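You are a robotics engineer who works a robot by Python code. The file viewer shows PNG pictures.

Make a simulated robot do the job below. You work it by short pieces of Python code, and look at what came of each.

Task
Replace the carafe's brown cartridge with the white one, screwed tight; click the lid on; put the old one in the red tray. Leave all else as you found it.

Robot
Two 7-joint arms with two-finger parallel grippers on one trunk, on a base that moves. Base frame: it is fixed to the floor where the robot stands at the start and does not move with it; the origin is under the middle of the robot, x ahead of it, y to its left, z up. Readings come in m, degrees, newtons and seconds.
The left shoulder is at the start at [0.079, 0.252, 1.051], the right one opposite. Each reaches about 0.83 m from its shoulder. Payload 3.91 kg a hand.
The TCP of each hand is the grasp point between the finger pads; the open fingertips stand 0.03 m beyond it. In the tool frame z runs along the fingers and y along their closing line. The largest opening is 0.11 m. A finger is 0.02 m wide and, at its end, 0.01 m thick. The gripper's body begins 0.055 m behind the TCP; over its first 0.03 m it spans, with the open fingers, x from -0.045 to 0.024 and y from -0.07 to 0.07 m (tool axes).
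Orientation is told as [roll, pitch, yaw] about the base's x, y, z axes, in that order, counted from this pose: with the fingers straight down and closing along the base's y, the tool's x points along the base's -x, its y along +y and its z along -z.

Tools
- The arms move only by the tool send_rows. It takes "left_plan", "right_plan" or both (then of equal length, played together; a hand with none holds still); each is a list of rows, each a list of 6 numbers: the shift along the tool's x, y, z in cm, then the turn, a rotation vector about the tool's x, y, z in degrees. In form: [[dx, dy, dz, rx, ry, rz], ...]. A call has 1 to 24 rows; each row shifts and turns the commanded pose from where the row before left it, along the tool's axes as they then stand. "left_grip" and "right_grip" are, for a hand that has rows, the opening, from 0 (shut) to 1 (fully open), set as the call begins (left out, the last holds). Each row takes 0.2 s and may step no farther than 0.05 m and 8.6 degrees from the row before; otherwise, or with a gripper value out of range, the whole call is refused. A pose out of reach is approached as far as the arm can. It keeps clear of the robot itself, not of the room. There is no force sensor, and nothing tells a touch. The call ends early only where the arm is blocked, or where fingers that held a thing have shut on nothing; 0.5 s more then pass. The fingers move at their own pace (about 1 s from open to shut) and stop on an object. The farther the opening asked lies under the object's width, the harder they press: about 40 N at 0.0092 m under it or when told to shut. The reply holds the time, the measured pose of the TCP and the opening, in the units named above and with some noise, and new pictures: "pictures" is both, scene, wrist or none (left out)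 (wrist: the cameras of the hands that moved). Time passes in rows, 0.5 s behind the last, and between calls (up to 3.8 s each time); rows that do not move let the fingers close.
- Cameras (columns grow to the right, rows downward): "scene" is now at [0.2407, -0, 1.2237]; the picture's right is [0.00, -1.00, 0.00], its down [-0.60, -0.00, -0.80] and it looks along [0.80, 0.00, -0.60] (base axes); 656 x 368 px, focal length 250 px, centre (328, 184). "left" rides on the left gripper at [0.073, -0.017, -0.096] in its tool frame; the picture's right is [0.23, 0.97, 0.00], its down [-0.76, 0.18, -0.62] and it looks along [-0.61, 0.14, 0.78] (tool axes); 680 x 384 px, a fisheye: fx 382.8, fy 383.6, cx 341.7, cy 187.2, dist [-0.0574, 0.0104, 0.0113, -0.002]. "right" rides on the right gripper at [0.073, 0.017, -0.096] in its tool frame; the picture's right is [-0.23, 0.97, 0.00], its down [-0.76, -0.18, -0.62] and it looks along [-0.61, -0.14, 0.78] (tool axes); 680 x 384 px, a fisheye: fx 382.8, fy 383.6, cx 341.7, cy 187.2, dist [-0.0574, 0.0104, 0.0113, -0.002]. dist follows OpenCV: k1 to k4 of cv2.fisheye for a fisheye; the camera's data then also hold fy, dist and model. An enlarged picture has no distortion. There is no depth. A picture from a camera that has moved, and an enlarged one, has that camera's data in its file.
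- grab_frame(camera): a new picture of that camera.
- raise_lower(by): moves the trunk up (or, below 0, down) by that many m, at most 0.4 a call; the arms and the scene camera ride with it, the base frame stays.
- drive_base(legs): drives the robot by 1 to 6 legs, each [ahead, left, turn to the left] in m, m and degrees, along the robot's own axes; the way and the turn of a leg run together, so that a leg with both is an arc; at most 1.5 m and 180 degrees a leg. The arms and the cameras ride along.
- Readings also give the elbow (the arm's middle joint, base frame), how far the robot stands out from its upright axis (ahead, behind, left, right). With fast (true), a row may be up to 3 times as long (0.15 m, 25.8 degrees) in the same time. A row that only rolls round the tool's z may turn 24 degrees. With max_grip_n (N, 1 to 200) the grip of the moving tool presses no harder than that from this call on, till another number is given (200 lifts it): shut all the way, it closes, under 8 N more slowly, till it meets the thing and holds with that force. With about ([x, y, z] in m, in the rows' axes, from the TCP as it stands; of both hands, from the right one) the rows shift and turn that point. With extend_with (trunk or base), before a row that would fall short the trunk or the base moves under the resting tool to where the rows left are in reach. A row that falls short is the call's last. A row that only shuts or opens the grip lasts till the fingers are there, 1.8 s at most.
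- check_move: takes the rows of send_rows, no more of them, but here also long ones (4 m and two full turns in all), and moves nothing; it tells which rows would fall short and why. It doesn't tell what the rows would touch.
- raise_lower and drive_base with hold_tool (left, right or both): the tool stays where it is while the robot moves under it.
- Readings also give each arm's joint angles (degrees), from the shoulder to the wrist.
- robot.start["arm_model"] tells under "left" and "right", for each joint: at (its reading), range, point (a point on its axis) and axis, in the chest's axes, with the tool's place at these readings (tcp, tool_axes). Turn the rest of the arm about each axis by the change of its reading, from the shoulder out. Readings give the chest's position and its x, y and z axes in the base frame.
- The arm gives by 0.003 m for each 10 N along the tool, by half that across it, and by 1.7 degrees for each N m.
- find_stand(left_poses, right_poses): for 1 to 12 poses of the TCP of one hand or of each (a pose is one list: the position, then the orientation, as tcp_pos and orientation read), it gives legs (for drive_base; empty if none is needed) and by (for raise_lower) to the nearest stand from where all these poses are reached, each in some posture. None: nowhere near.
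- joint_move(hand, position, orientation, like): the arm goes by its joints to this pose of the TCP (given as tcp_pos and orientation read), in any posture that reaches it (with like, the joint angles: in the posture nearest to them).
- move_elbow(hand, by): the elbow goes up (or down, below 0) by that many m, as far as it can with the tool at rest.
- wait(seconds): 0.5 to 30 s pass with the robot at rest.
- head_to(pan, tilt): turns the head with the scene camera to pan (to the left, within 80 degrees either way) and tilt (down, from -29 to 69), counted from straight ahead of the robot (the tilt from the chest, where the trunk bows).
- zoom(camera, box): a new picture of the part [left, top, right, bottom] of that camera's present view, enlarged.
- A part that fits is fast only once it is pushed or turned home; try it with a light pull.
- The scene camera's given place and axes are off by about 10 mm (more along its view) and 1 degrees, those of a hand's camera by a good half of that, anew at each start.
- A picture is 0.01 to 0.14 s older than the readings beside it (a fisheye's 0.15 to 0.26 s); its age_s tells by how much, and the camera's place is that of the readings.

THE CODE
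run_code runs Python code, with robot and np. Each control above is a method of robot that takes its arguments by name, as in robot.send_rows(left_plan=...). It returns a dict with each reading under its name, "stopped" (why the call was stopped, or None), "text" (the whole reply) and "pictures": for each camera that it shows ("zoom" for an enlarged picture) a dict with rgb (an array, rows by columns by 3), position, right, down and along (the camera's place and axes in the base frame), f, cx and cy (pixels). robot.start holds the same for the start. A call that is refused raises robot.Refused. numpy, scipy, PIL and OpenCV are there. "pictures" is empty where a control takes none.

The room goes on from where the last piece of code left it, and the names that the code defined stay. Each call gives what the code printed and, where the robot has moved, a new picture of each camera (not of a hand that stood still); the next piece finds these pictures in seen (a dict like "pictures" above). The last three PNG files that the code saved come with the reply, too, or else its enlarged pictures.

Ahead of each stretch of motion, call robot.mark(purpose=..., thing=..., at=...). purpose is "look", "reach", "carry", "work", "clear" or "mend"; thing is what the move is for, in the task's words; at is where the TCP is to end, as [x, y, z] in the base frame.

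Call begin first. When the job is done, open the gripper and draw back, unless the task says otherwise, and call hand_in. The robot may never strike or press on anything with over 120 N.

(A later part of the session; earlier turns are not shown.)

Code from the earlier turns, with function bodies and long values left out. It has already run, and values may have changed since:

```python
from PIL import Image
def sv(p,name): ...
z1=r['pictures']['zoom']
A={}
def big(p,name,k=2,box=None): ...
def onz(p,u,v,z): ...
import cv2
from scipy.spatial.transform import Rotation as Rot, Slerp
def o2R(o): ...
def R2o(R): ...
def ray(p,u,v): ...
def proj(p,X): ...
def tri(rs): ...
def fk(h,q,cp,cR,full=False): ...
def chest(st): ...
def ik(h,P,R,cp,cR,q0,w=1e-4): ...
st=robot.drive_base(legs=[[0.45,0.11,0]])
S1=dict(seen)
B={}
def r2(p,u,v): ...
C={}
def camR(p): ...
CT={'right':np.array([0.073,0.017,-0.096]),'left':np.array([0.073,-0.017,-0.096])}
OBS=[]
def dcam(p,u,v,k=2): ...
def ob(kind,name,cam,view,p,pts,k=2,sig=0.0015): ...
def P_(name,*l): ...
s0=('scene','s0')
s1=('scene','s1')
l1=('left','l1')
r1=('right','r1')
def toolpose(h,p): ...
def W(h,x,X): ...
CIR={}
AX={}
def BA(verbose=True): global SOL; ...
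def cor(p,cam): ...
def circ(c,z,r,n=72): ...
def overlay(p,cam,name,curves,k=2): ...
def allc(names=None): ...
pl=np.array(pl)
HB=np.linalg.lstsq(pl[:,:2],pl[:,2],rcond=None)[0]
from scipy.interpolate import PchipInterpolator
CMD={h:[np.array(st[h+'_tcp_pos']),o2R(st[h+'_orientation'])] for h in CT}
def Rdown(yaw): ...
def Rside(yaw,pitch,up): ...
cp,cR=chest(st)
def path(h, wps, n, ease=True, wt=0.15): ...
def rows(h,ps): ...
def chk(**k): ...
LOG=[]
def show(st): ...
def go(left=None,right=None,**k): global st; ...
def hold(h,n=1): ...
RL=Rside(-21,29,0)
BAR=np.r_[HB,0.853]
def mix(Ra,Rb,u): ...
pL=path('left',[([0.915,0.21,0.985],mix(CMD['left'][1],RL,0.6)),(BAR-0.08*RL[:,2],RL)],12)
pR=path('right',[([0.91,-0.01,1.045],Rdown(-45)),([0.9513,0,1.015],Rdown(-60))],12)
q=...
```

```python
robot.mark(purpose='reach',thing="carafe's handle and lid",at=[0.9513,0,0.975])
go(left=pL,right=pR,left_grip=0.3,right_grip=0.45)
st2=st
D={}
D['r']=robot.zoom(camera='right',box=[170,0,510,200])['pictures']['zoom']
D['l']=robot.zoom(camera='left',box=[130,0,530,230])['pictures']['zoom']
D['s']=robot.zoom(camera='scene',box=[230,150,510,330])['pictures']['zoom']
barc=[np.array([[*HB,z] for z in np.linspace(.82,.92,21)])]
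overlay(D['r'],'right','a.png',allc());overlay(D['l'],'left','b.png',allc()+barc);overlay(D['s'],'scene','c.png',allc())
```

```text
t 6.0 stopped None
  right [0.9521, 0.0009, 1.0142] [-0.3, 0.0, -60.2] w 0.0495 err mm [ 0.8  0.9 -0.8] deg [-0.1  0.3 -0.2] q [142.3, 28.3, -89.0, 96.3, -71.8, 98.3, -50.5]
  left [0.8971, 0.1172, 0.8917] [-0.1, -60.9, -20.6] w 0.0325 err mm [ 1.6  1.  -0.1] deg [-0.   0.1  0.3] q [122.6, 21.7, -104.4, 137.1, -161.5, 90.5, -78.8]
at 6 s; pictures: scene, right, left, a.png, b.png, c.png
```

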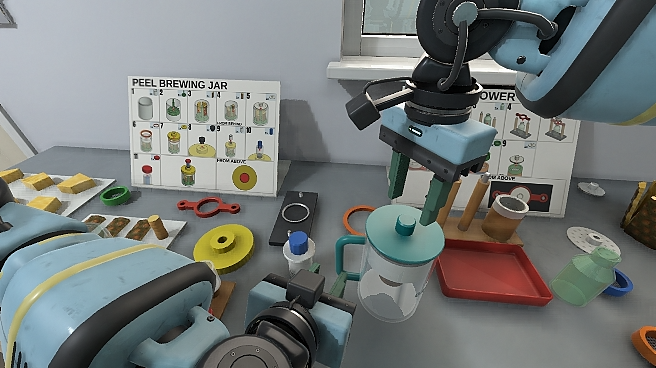

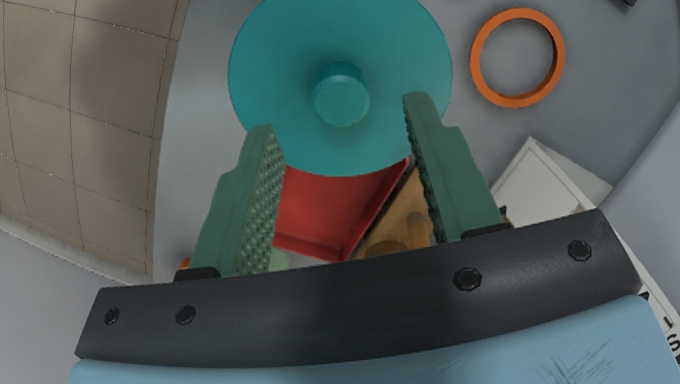

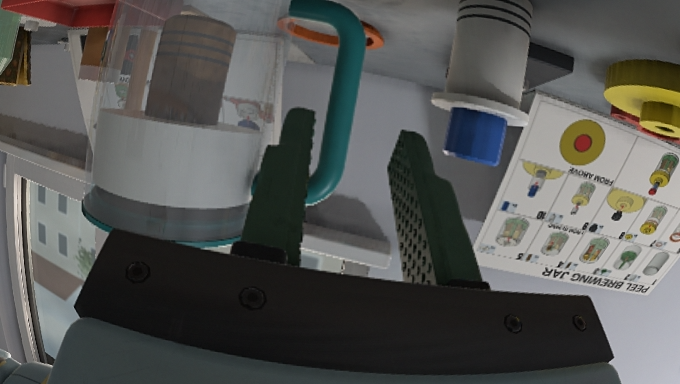

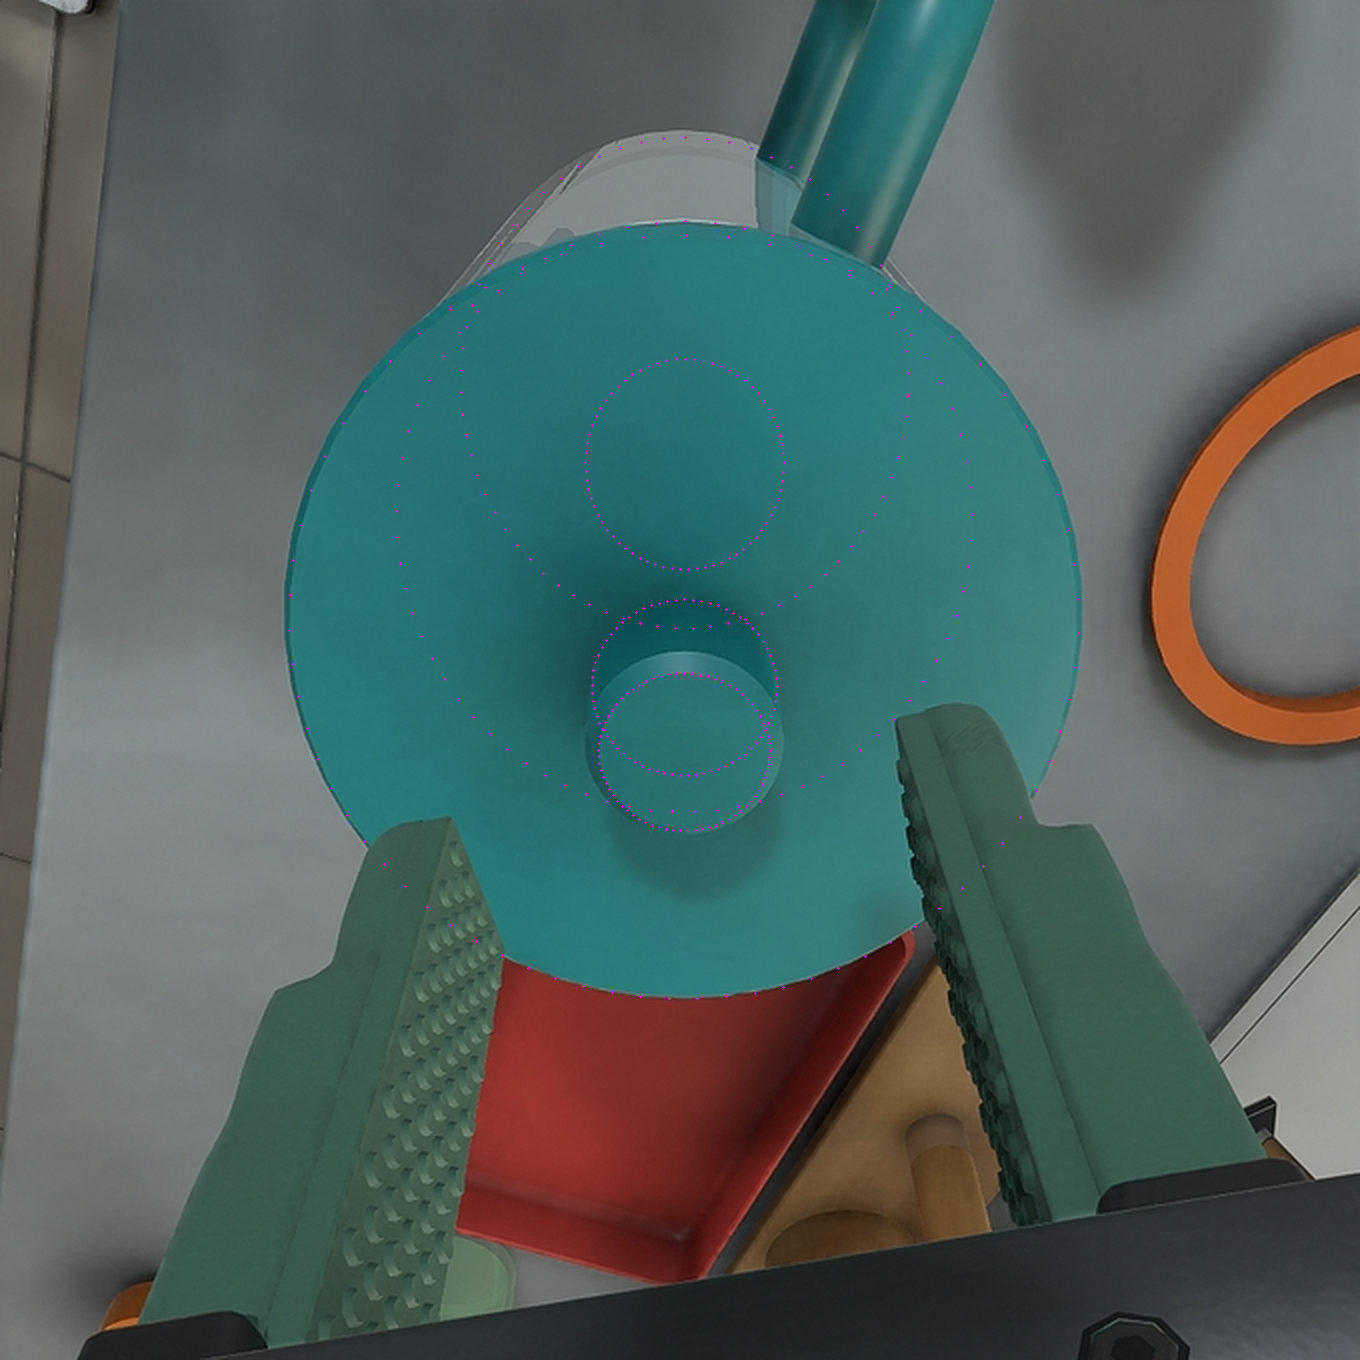

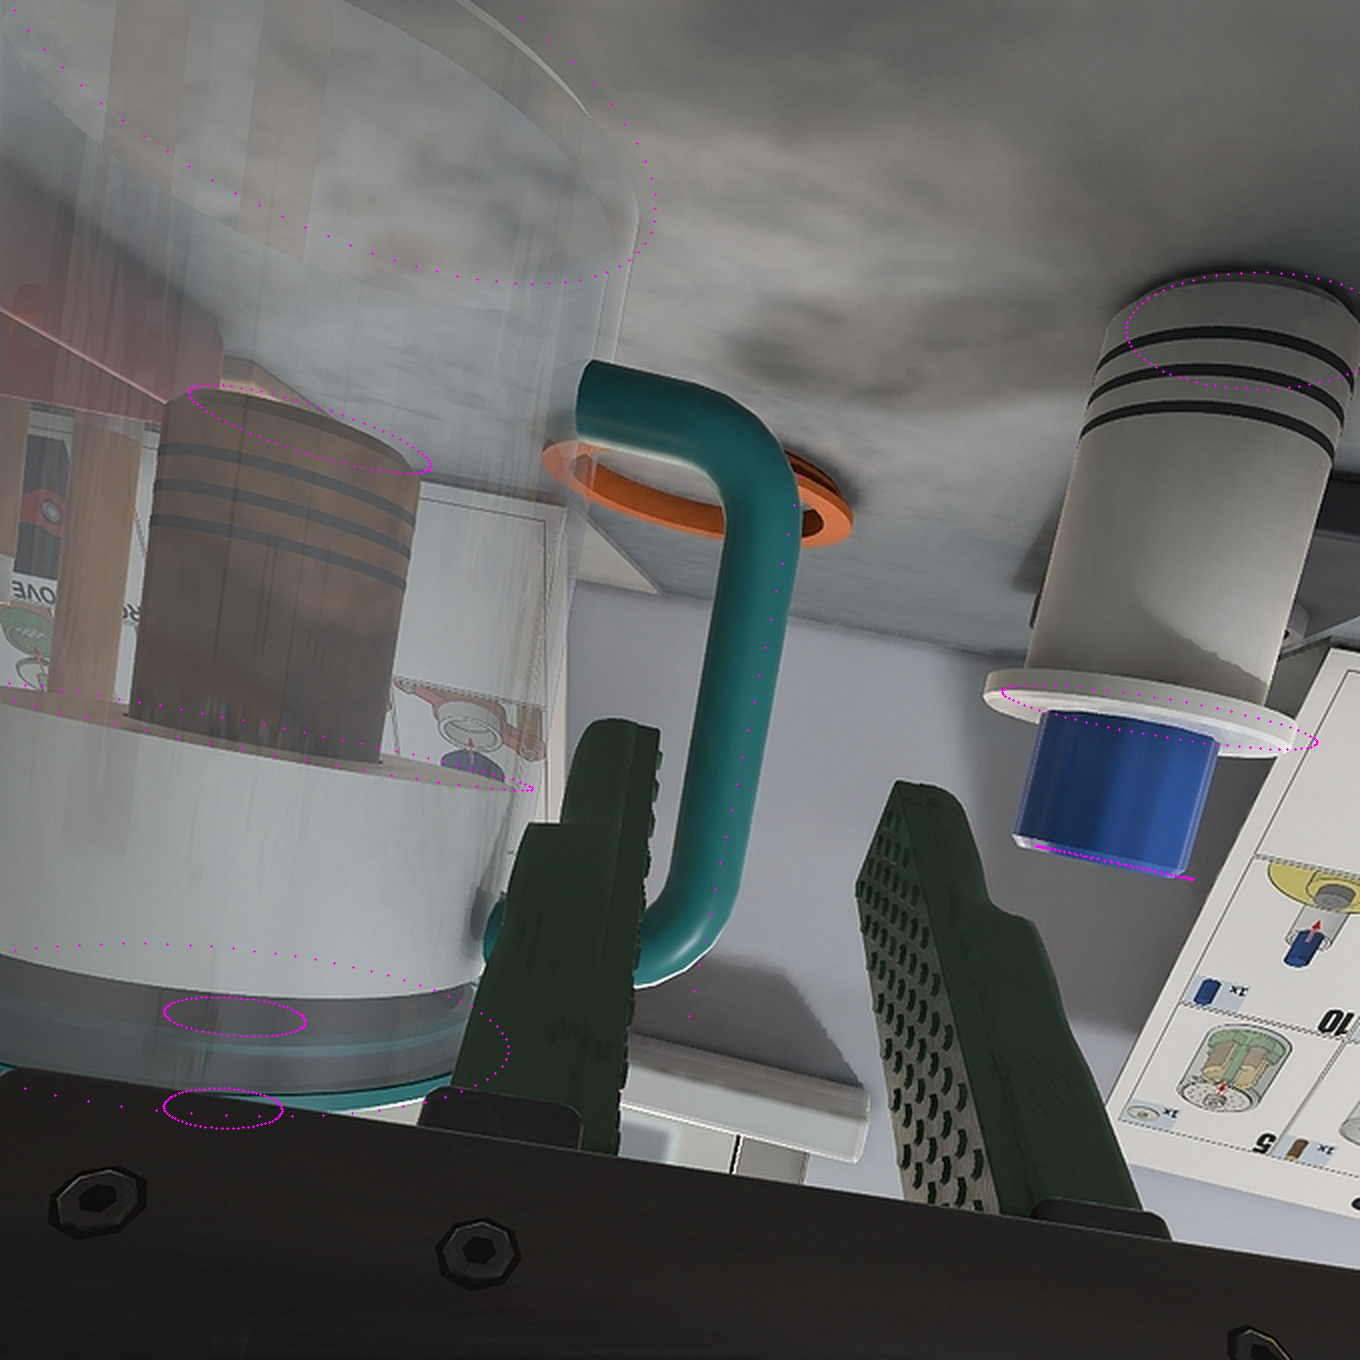

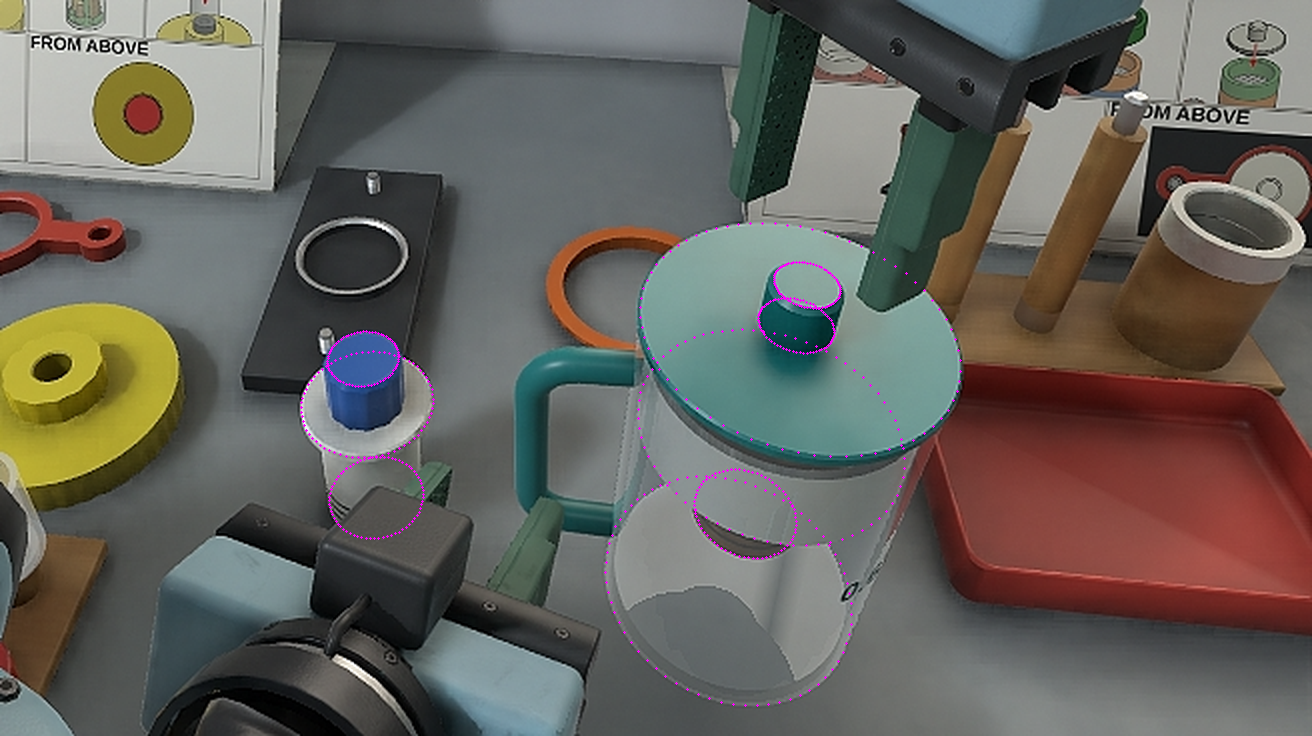

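```python
l2=('left','l2');r2_=('right','r2')
w=0.0325/2
for uv,X in zip([(658,729),(897,780),(855,890)],[(0.01,-w,0.03),(0.01,w,0.03),(-0.01,w,0.03)]): ob('tool',X,*l2,D['l'],uv,sig=0.003)
w=0.0495/2
for uv,X in zip([(449,817),(505,957),(895,718)],[(0.01,-w,0.03),(-0.01,-w,0.03),(0.01,w,0.03)]): ob('tool',X,*r2_,D['r'],uv,sig=0.003)
ob('pt','knob',*r2_,D['r'],(686,755))
ob('cir','knobtop',*r2_,D['r'],[(685,674),(601,752),(772,752),(686,833)])
ob('cir','lidtop',*r2_,D['r'],[(291,600),(1077,600),(685,998),(685,228),(395,363),(975,363)])
ob('cir','base',*r2_,D['r'],[(685,130),(625,139)])
ob('cir','base',*l2,D['l'],[(638,210),(590,113),(480,10)],sig=0.003)
ob('pt','ctop',*l2,D['l'],(1096,861))
ob('pt','red',*l2,D['l'],(0,0)); OBS.pop()
BA()
print(SOL['vl2'],SOL['vr2'])
for h,p in(('left',D['l']),('right',D['r'])): print(h,toolpose(h,p)[0],R2o(toolpose(h,p)[1]),CMD[h][0],fk(h,st[h+'_joint angles'],*chest(st))[0])
q=cor(D['l'],'left');Pt,Rt=toolpose('left',D['l'])
for uv in((761,540),(739,680),(718,800)):
    o,d=r2(q,*uv);t=(HB-o[:2])@d[:2]/(d[:2]@d[:2]);X=o+t*d;print(X,Rt.T@(X-Pt))
D['r2']=robot.zoom(camera='right',box=[250,0,560,30])['pictures']['zoom']
overlay(D['r2'],'right','a.png',allc()+barc)
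```

```text
scene [-0.0006  0.0043  0.0123  0.0067  0.0004 -0.0085] +- [1.4 1.2 1.  2.2 2.3 2.1]
right [-0.0005  0.0014  0.     -0.0017  0.004   0.005 ] +- [0.5 0.4 0.6 2.7 3.1 2.8]
left [-0.0046 -0.0027 -0.0039 -0.004  -0.0003 -0.0054] +- [0.6 0.6 0.6 3.7 3.5 2.4]
acar [ 0.9515 -0.0004] +- [0.6 0.5]
anew [0.993  0.1621] +- [0.9 0.5]
clidtop [0.9416 0.055 ] +- [0.7 0.2]
cknobtop [0.9623 0.0111] +- [0.7 0.1]
cknobbot [0.9423 0.0132] +- [1.1 0.7]
cbase [0.7759 0.0549] +- [0.9 0.5]
cfunbot [0.8851 0.0505] +- [1.3 0.8]
coldbot [0.8278 0.0209] +- [1.4 0.8]
cntop [0.8754 0.0151] +- [1.  0.2]
cnfl [0.8466 0.0292] +- [1.  0.2]
cnbot [0.7758 0.0226] +- [1.5 0.7]
cost 48.8372511138626 [('hup', 's0', np.float64(2.2)), ((0.01, -0.01625, 0.03), 'l2', np.float64(2.5)), ('lidtop', 'r2', np.float64(2.8))]
[ 0.0001  0.0021 -0.0003  0.0002  0.0001  0.0007] [-0.0002 -0.0002  0.0002 -0.0004 -0.0002 -0.    ]
left [0.8959 0.1149 0.8925] [  0.318 -60.92  -20.952] [0.8955 0.1162 0.8918] [0.8958 0.1174 0.8917]
right [0.9518 0.0004 1.015 ] [ -0.3008  -0.1774 -59.9861] [ 0.9513 -0.      1.015 ] [0.9499 0.0005 1.0146]
[0.9596 0.0867 0.8319] [ 0.0191 -0.004   0.0902]
[0.9599 0.0878 0.8565] [-0.0023 -0.0028  0.0782]
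[0.9601 0.0884 0.8785] [-0.0216 -0.0022  0.0674]
at 6 s; pictures: a.png
```

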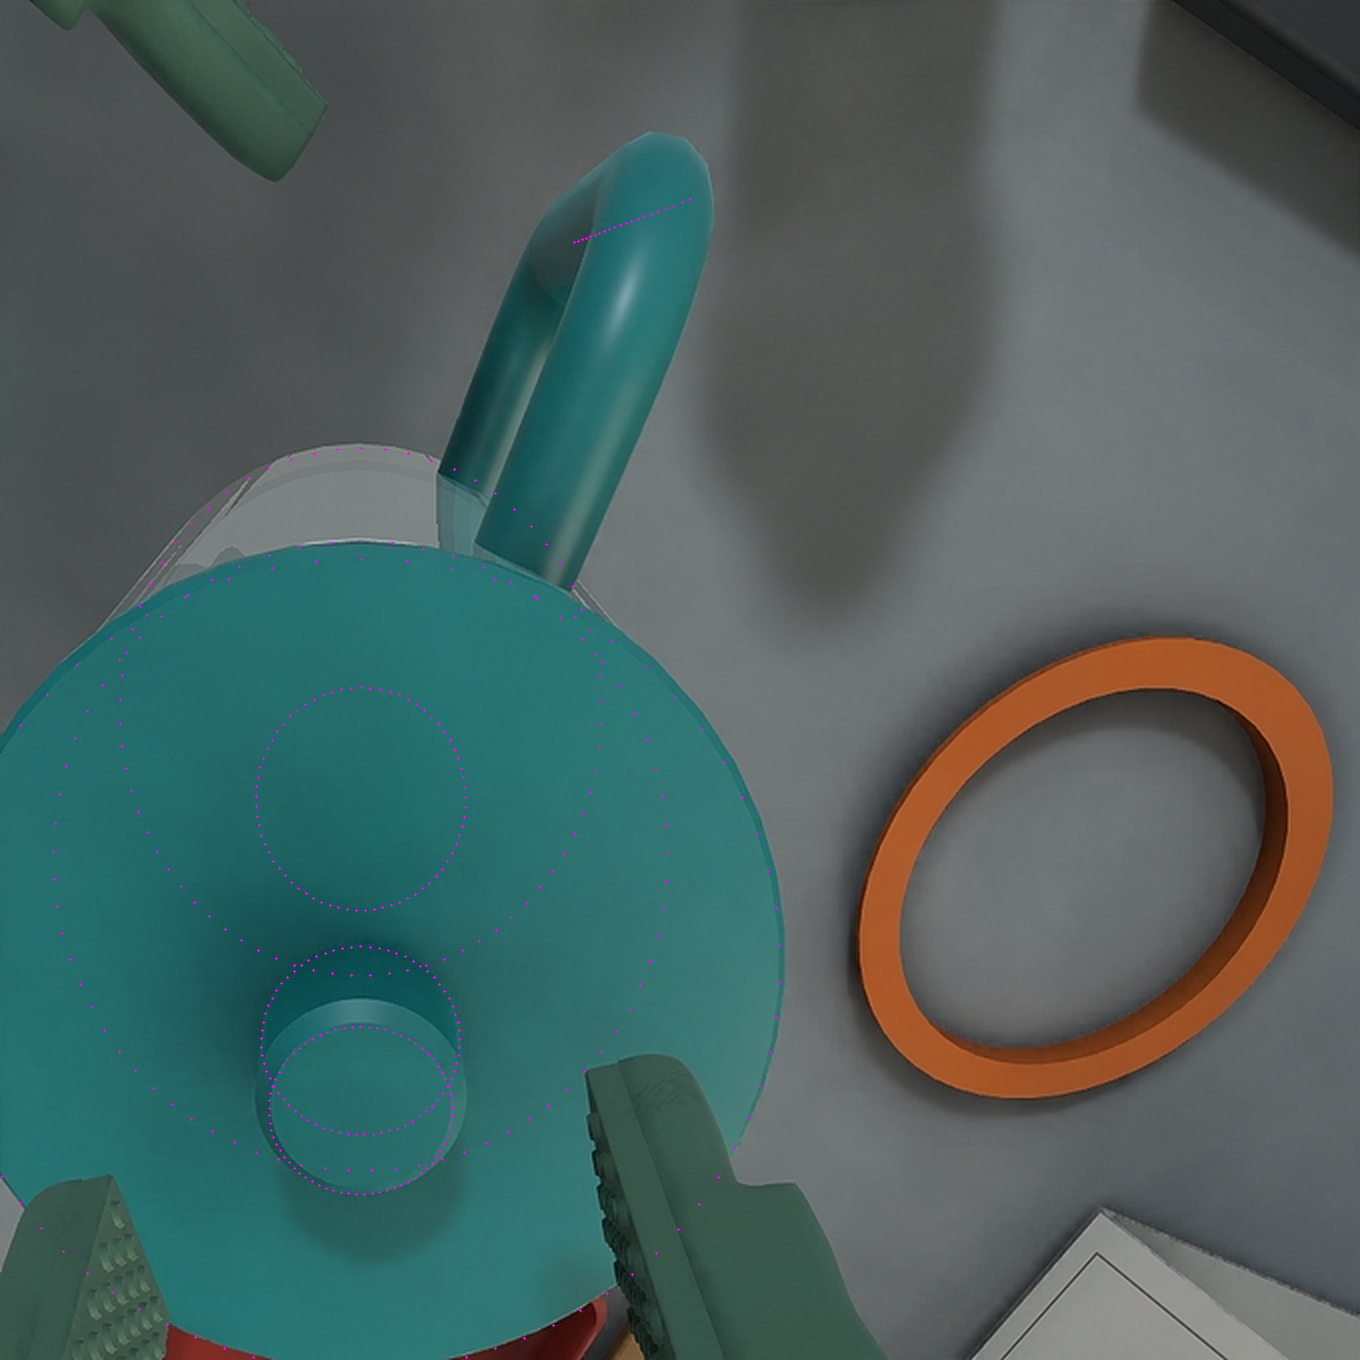

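```python
CAR=np.array([0.9513,-0.0004])
go(left=path('left',[(BAR-0.016*RL[:,2]-0.0025*RL[:,1],RL)],6),right=path('right',[([*CAR,0.9745],Rdown(-60))],6))
go(left=hold('left'),left_grip=0)
E={}
def views(E,rb=[170,0,510,260],lb=[0,0,420,240],sb=[280,150,510,330]):
    E['r']=robot.zoom(camera='right',box=rb)['pictures']['zoom']
    E['l']=robot.zoom(camera='left',box=lb)['pictures']['zoom']
    E['s']=robot.zoom(camera='scene',box=sb)['pictures']['zoom']
views(E)
overlay(E['r'],'right','a.png',allc(),1);overlay(E['l'],'left','b.png',allc()+barc,1);overlay(E['s'],'scene','c.png',allc())
```

```text
t 7.7 stopped None
  right [0.9503, -0.0016, 0.9746] [-0.2, -0.1, -60.0] w 0.0495 err mm [-1.  -1.2  0.1] deg [-0.2  0.1 -0. ] q [138.6, 29.3, -90.8, 99.3, -75.3, 94.8, -49.5]
  left [0.9472, 0.0934, 0.8604] [0.1, -60.9, -20.7] w 0.0325 err mm [ 0.4 -0.5 -0.4] deg [0.1 0.1 0.4] q [122.7, 18.7, -108.8, 124.6, -163.6, 80.1, -78.0]
t 8.2 stopped None
  right [0.9503, -0.0013, 0.9746] [-0.2, -0.1, -60.0] w 0.0495 err mm [-1.  -0.9  0.1] deg [-0.2  0.1 -0. ] q [138.6, 29.3, -90.8, 99.3, -75.3, 94.8, -49.5]
  left [0.9487, 0.0943, 0.8619] [-1.2, -61.0, -20.0] w 0.0139 err mm [1.9 0.4 1.1] deg [-0.5  0.2 -0. ] q [122.6, 19.2, -108.7, 124.8, -163.9, 79.1, -77.9]
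at 8 s; pictures: scene, right, left, a.png, b.png, c.png
```

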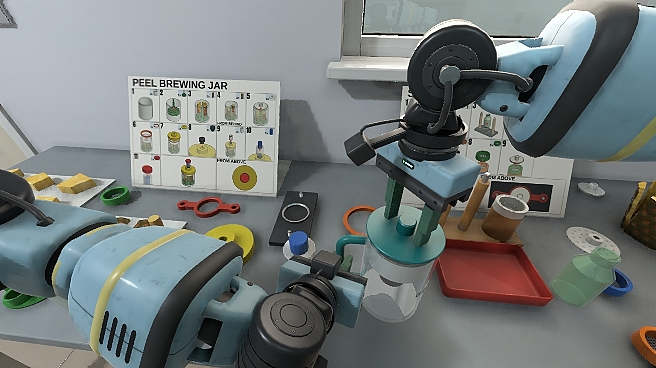

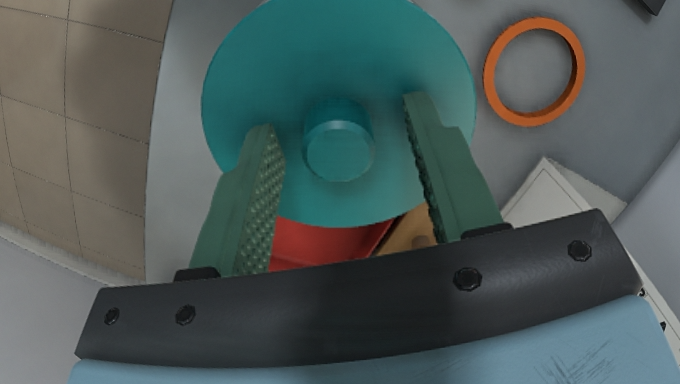

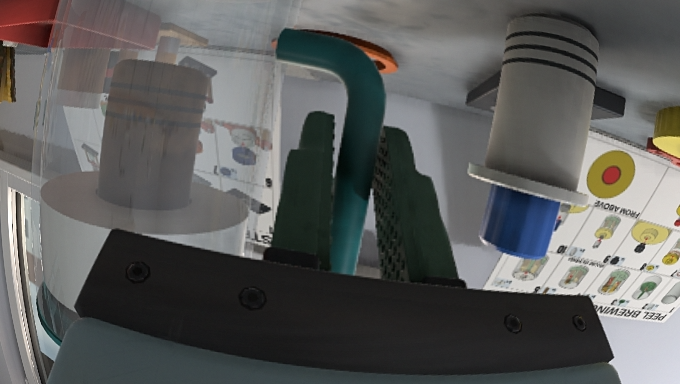

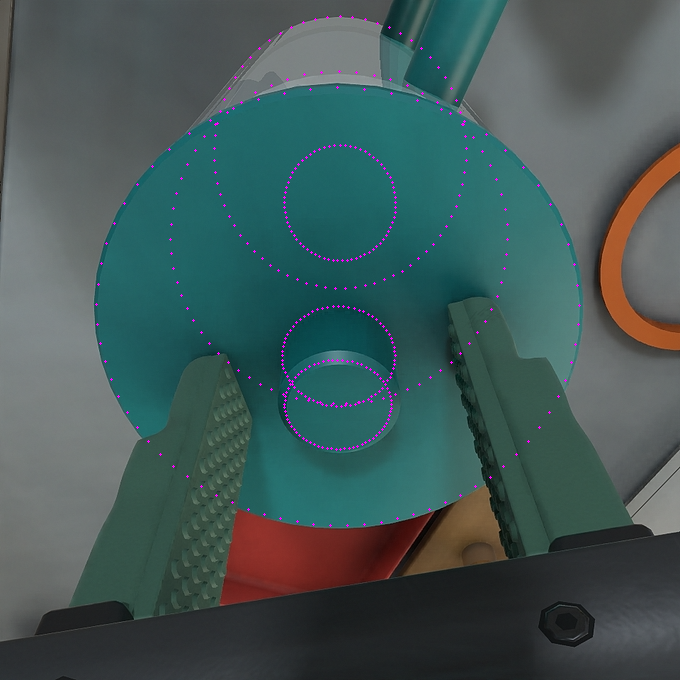

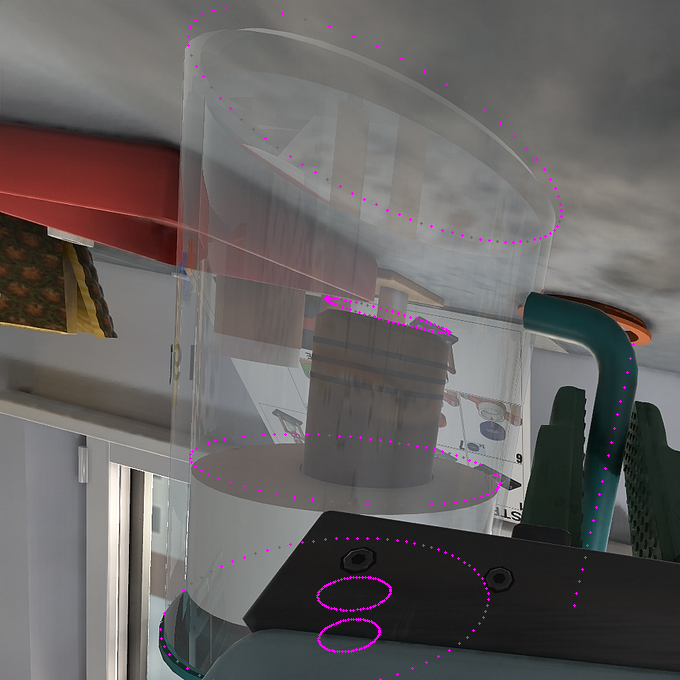

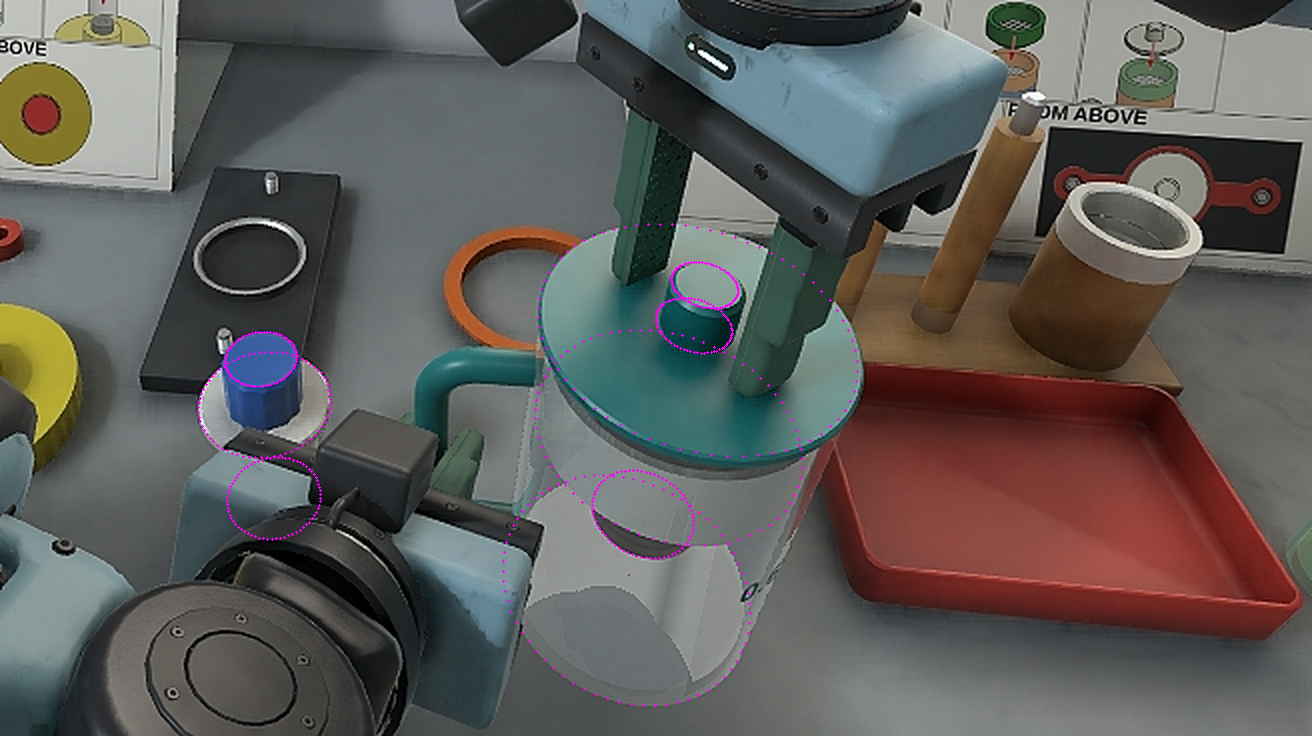

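```python
go(right=hold('right'),right_grip=0)
G0={};views(G0)
robot.mark(purpose='work',thing='lid',at=[*map(float,CAR),1.015])
zs=[0.9765,0.979,0.982,0.986,0.992,1.000,1.010,1.015]
go(right=[(np.r_[CAR,z],Rdown(-60)) for z in zs])
G1={};views(G1)
def pair(name,*ps): Image.fromarray(np.hstack([p['rgb'] for p in ps])).save(name)
pair('a.png',G0['r'],G1['r']);pair('b.png',G0['l'],G1['l']);overlay(G1['s'],'scene','c.png',allc())
```

```text
t 9.0 stopped None
  right [0.9498, -0.0015, 0.9744] [-0.3, -0.2, -60.0] w 0.0246 err mm [-1.5 -1.1 -0.1] deg [-0.3  0.2 -0. ] q [138.6, 29.3, -90.8, 99.3, -75.3, 94.9, -49.4]
  left [0.9473, 0.0948, 0.8596] [-2.3, -60.9, -19.2] w 0.0138 err mm [ 0.5  0.9 -1.2] deg [-1.   0.5 -0.2] q [122.4, 19.4, -108.6, 124.9, -164.0, 78.9, -77.6]
t 10.9 stopped None
  right [0.9514, -0.0005, 1.0146] [-0.2, -0.1, -60.0] w 0.0246 err mm [ 0.1 -0.1 -0.4] deg [-0.2  0.1 -0. ] q [142.3, 28.4, -89.3, 96.3, -71.8, 98.1, -50.7]
  left [0.9471, 0.0947, 0.8599] [-2.1, -61.0, -19.2] w 0.0138 err mm [ 0.3  0.8 -0.9] deg [-1.   0.3 -0. ] q [122.3, 19.4, -108.8, 124.8, -164.2, 78.9, -77.6]
at 11 s; pictures: scene, right, a.png, b.png, c.png
```

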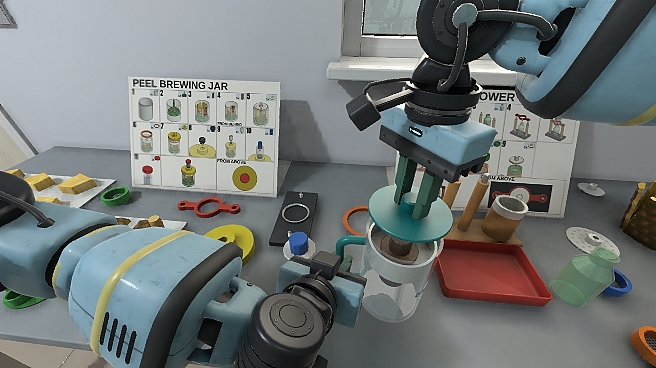

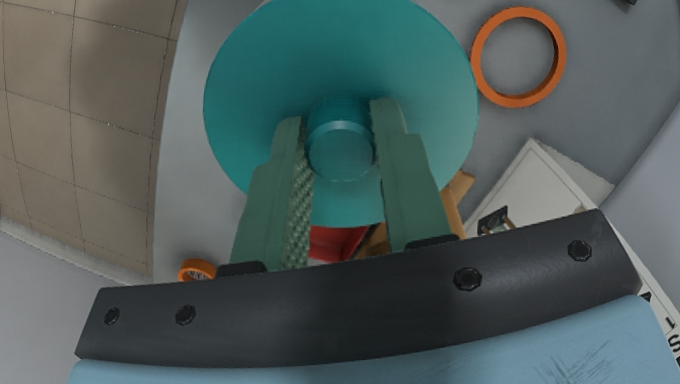

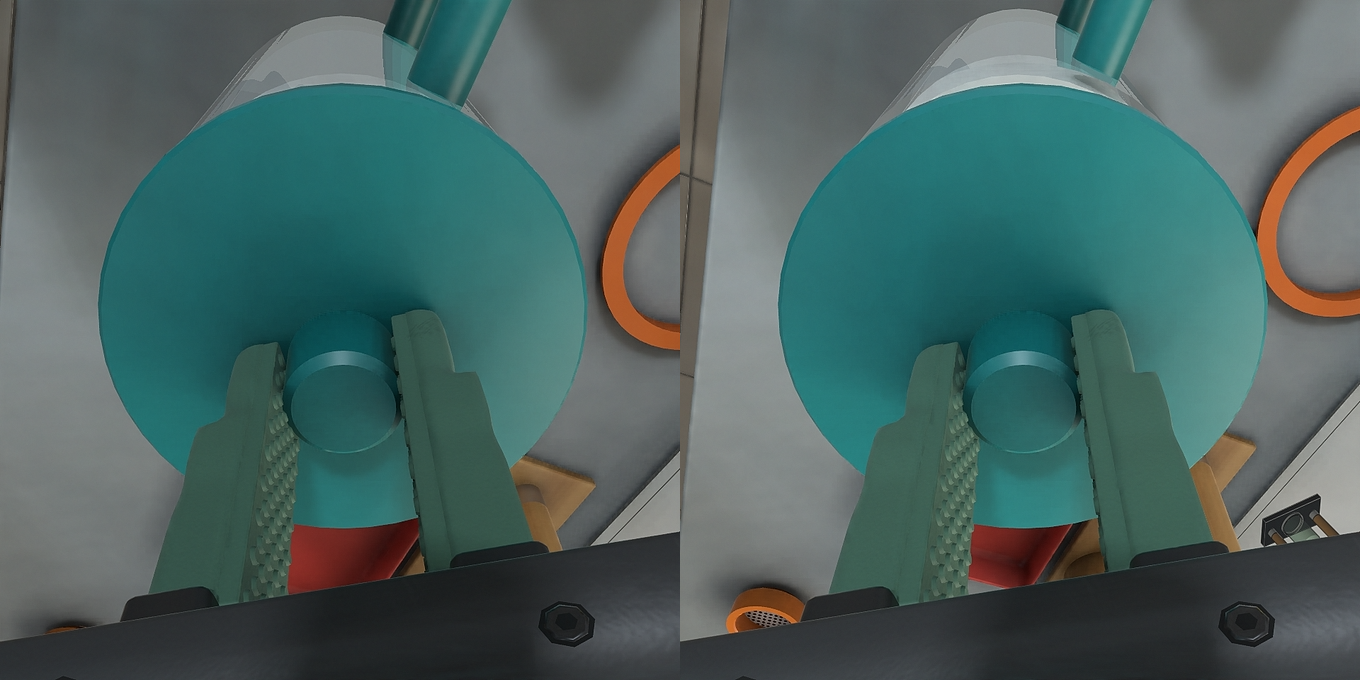

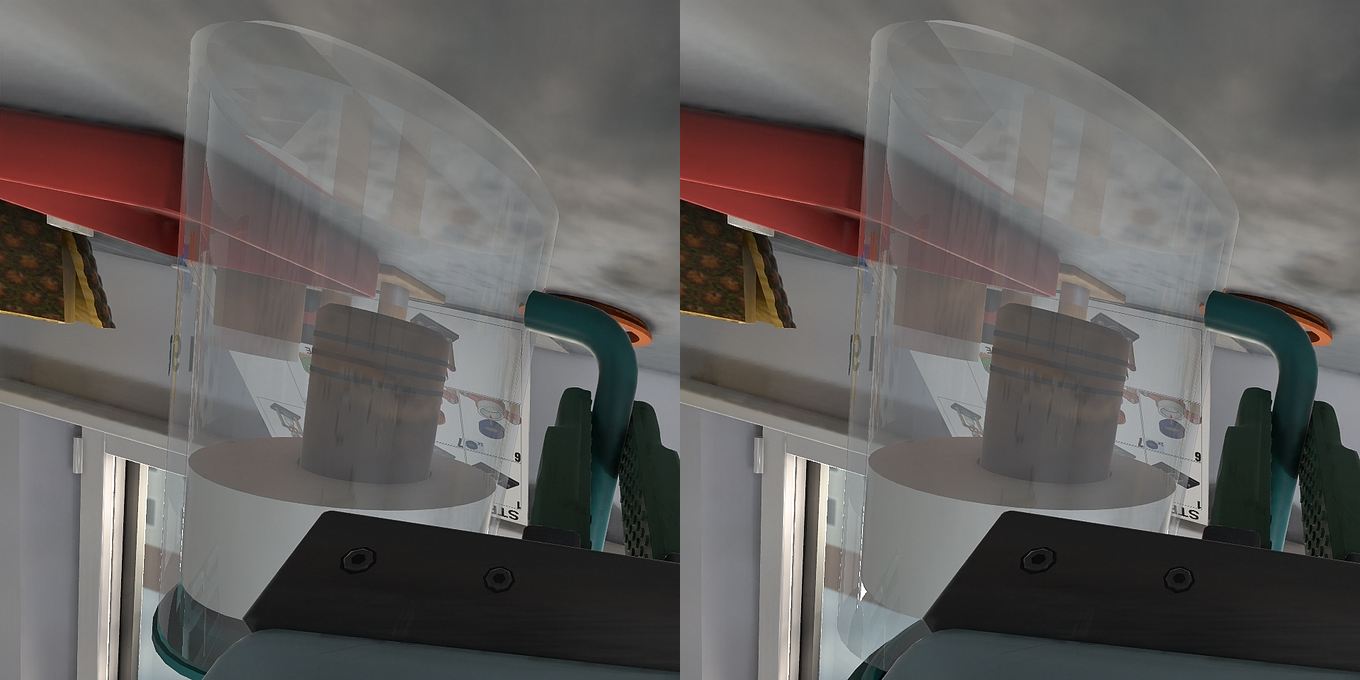

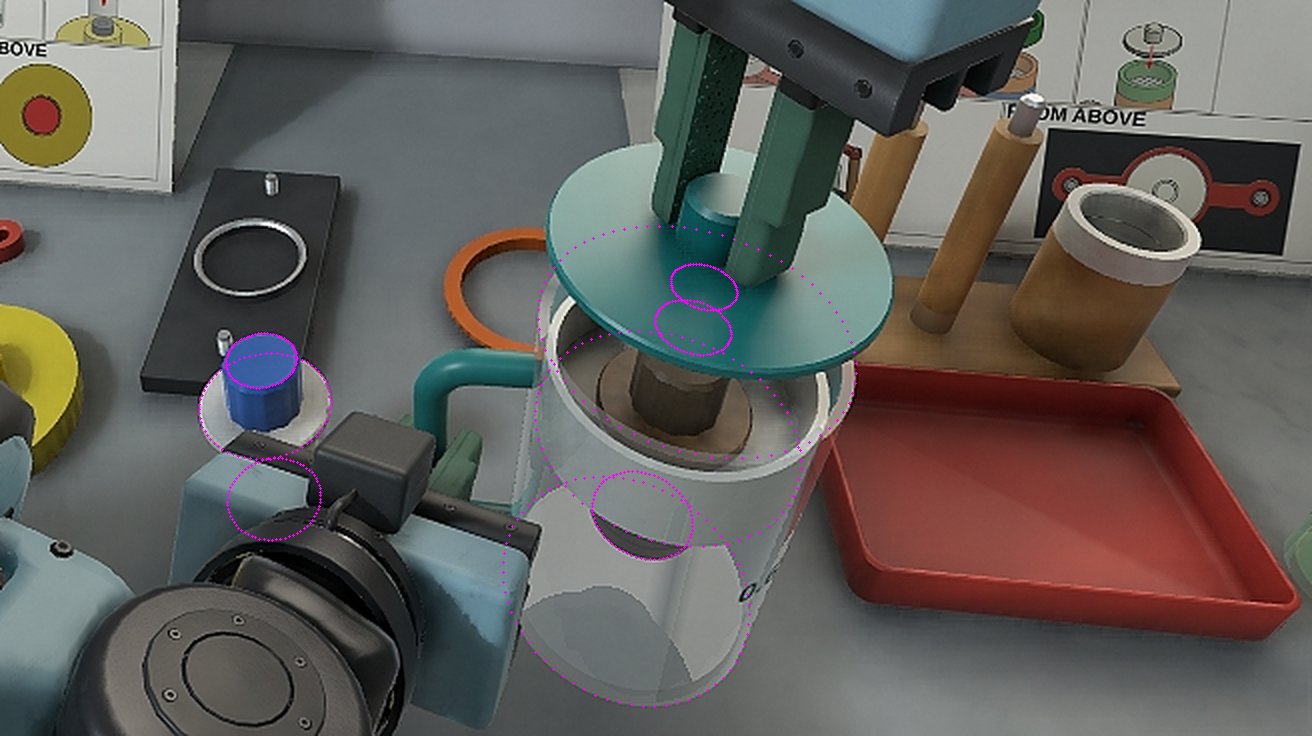

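```python
def oncyl(p,cam,u,v,c,r,k=2):
    o,d=ray(cor(p,cam),u/k,v/k);a=d[:2]@d[:2];b=(o[:2]-c)@d[:2];cc=(o[:2]-c)@(o[:2]-c)-r*r
    t=(-b-np.sqrt(max(b*b-a*cc,0)))/a;return o+t*d
print(oncyl(A['top'],'scene',655,353,CAR,0.051),oncyl(A['top'],'scene',655,334,CAR,0.056),oncyl(A['top'],'scene',655,385,CAR,0.051),oncyl(D['l'],'left',300,1040,CAR,0.051),oncyl(D['l'],'left',300,1096,CAR,0.055),oncyl(D['l'],'left',300,998,CAR,0.051))
u1=robot.zoom(camera='left',box=[0,270,110,384])['pictures']['zoom'];big(u1,'a.png',1)
u2=robot.zoom(camera='scene',box=[340,205,470,280])['pictures']['zoom'];big(u2,'b.png')
LIDP=np.array([0.865,-0.18])
pR=path('right',[([0.915,-0.10,1.01],Rdown(-95)),([0.87,-0.175,0.93],Rdown(-135)),([*LIDP,0.83],Rdown(-160))],18)
chk(right=pR)
```

```text
[ 0.9003 -0.0007  0.9315] [ 0.8953 -0.0006  0.9383] [ 0.9003 -0.0007  0.9236] [0.9179 0.0381 0.9299] [0.9154 0.0413 0.9381] [0.9172 0.0375 0.9228]
right_plan 18 max 2.32 6.77
every row is in reach
at 11 s; pictures: scene, a.png, b.png
```

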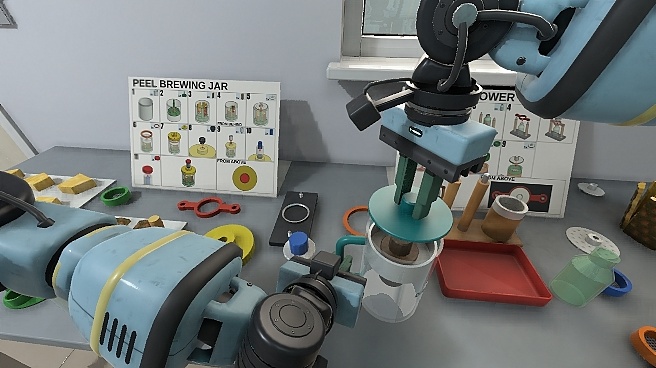

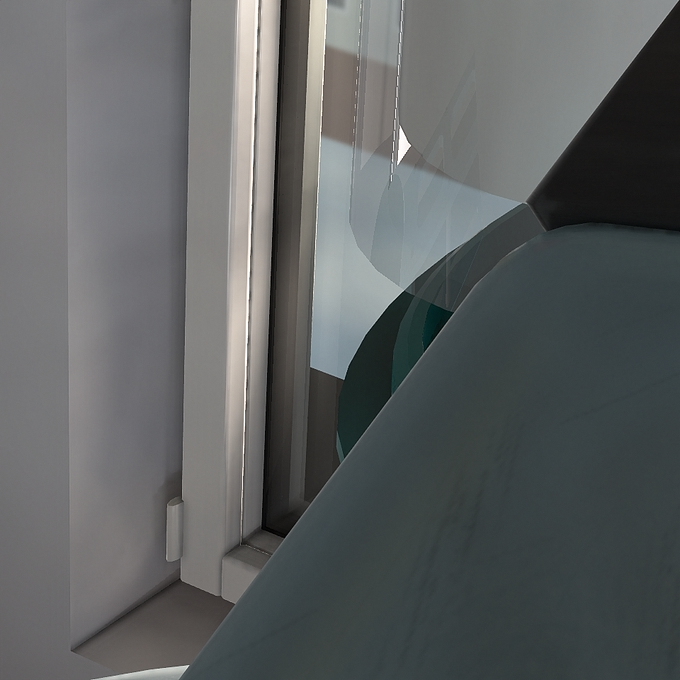

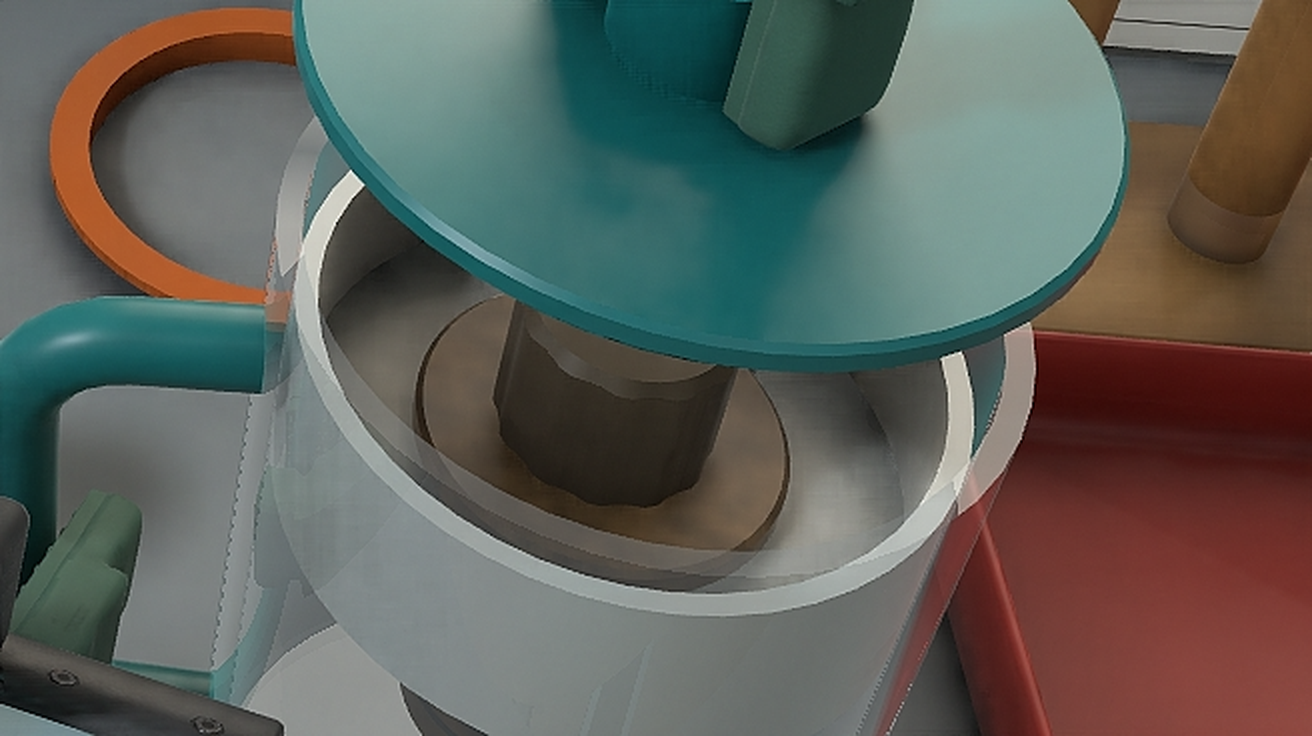

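```python
robot.mark(purpose='carry',thing='lid',at=[*map(float,LIDP),0.82])
pR=path('right',[([0.915,-0.10,1.01],Rdown(-98)),([0.87,-0.175,0.93],Rdown(-140)),([*LIDP,0.827],Rdown(-165))],16)+[(np.r_[LIDP,z],Rdown(-165)) for z in(0.8225,0.820)]
go(right=pR)
H0={};views(H0,sb=[440,250,656,368])
big(H0['s'],'a.png');big(H0['l'],'b.png',1)
```

```text
t 15.0 stopped None
  right [0.8642, -0.1803, 0.8208] [0.1, -0.3, -165.1] w 0.0246 err mm [-0.8 -0.3  0.8] deg [-0.2  0.3 -0.1] q [132.5, 64.7, -109.1, 126.6, -92.8, 79.4, 46.4]
  left [0.947, 0.0946, 0.86] [-2.1, -61.0, -19.3] w 0.0137 err mm [ 0.2  0.7 -0.8] deg [-1.   0.4 -0.1] q [122.4, 19.4, -108.7, 124.9, -164.2, 78.9, -77.6]
at 15 s; pictures: scene, right, a.png, b.png
```

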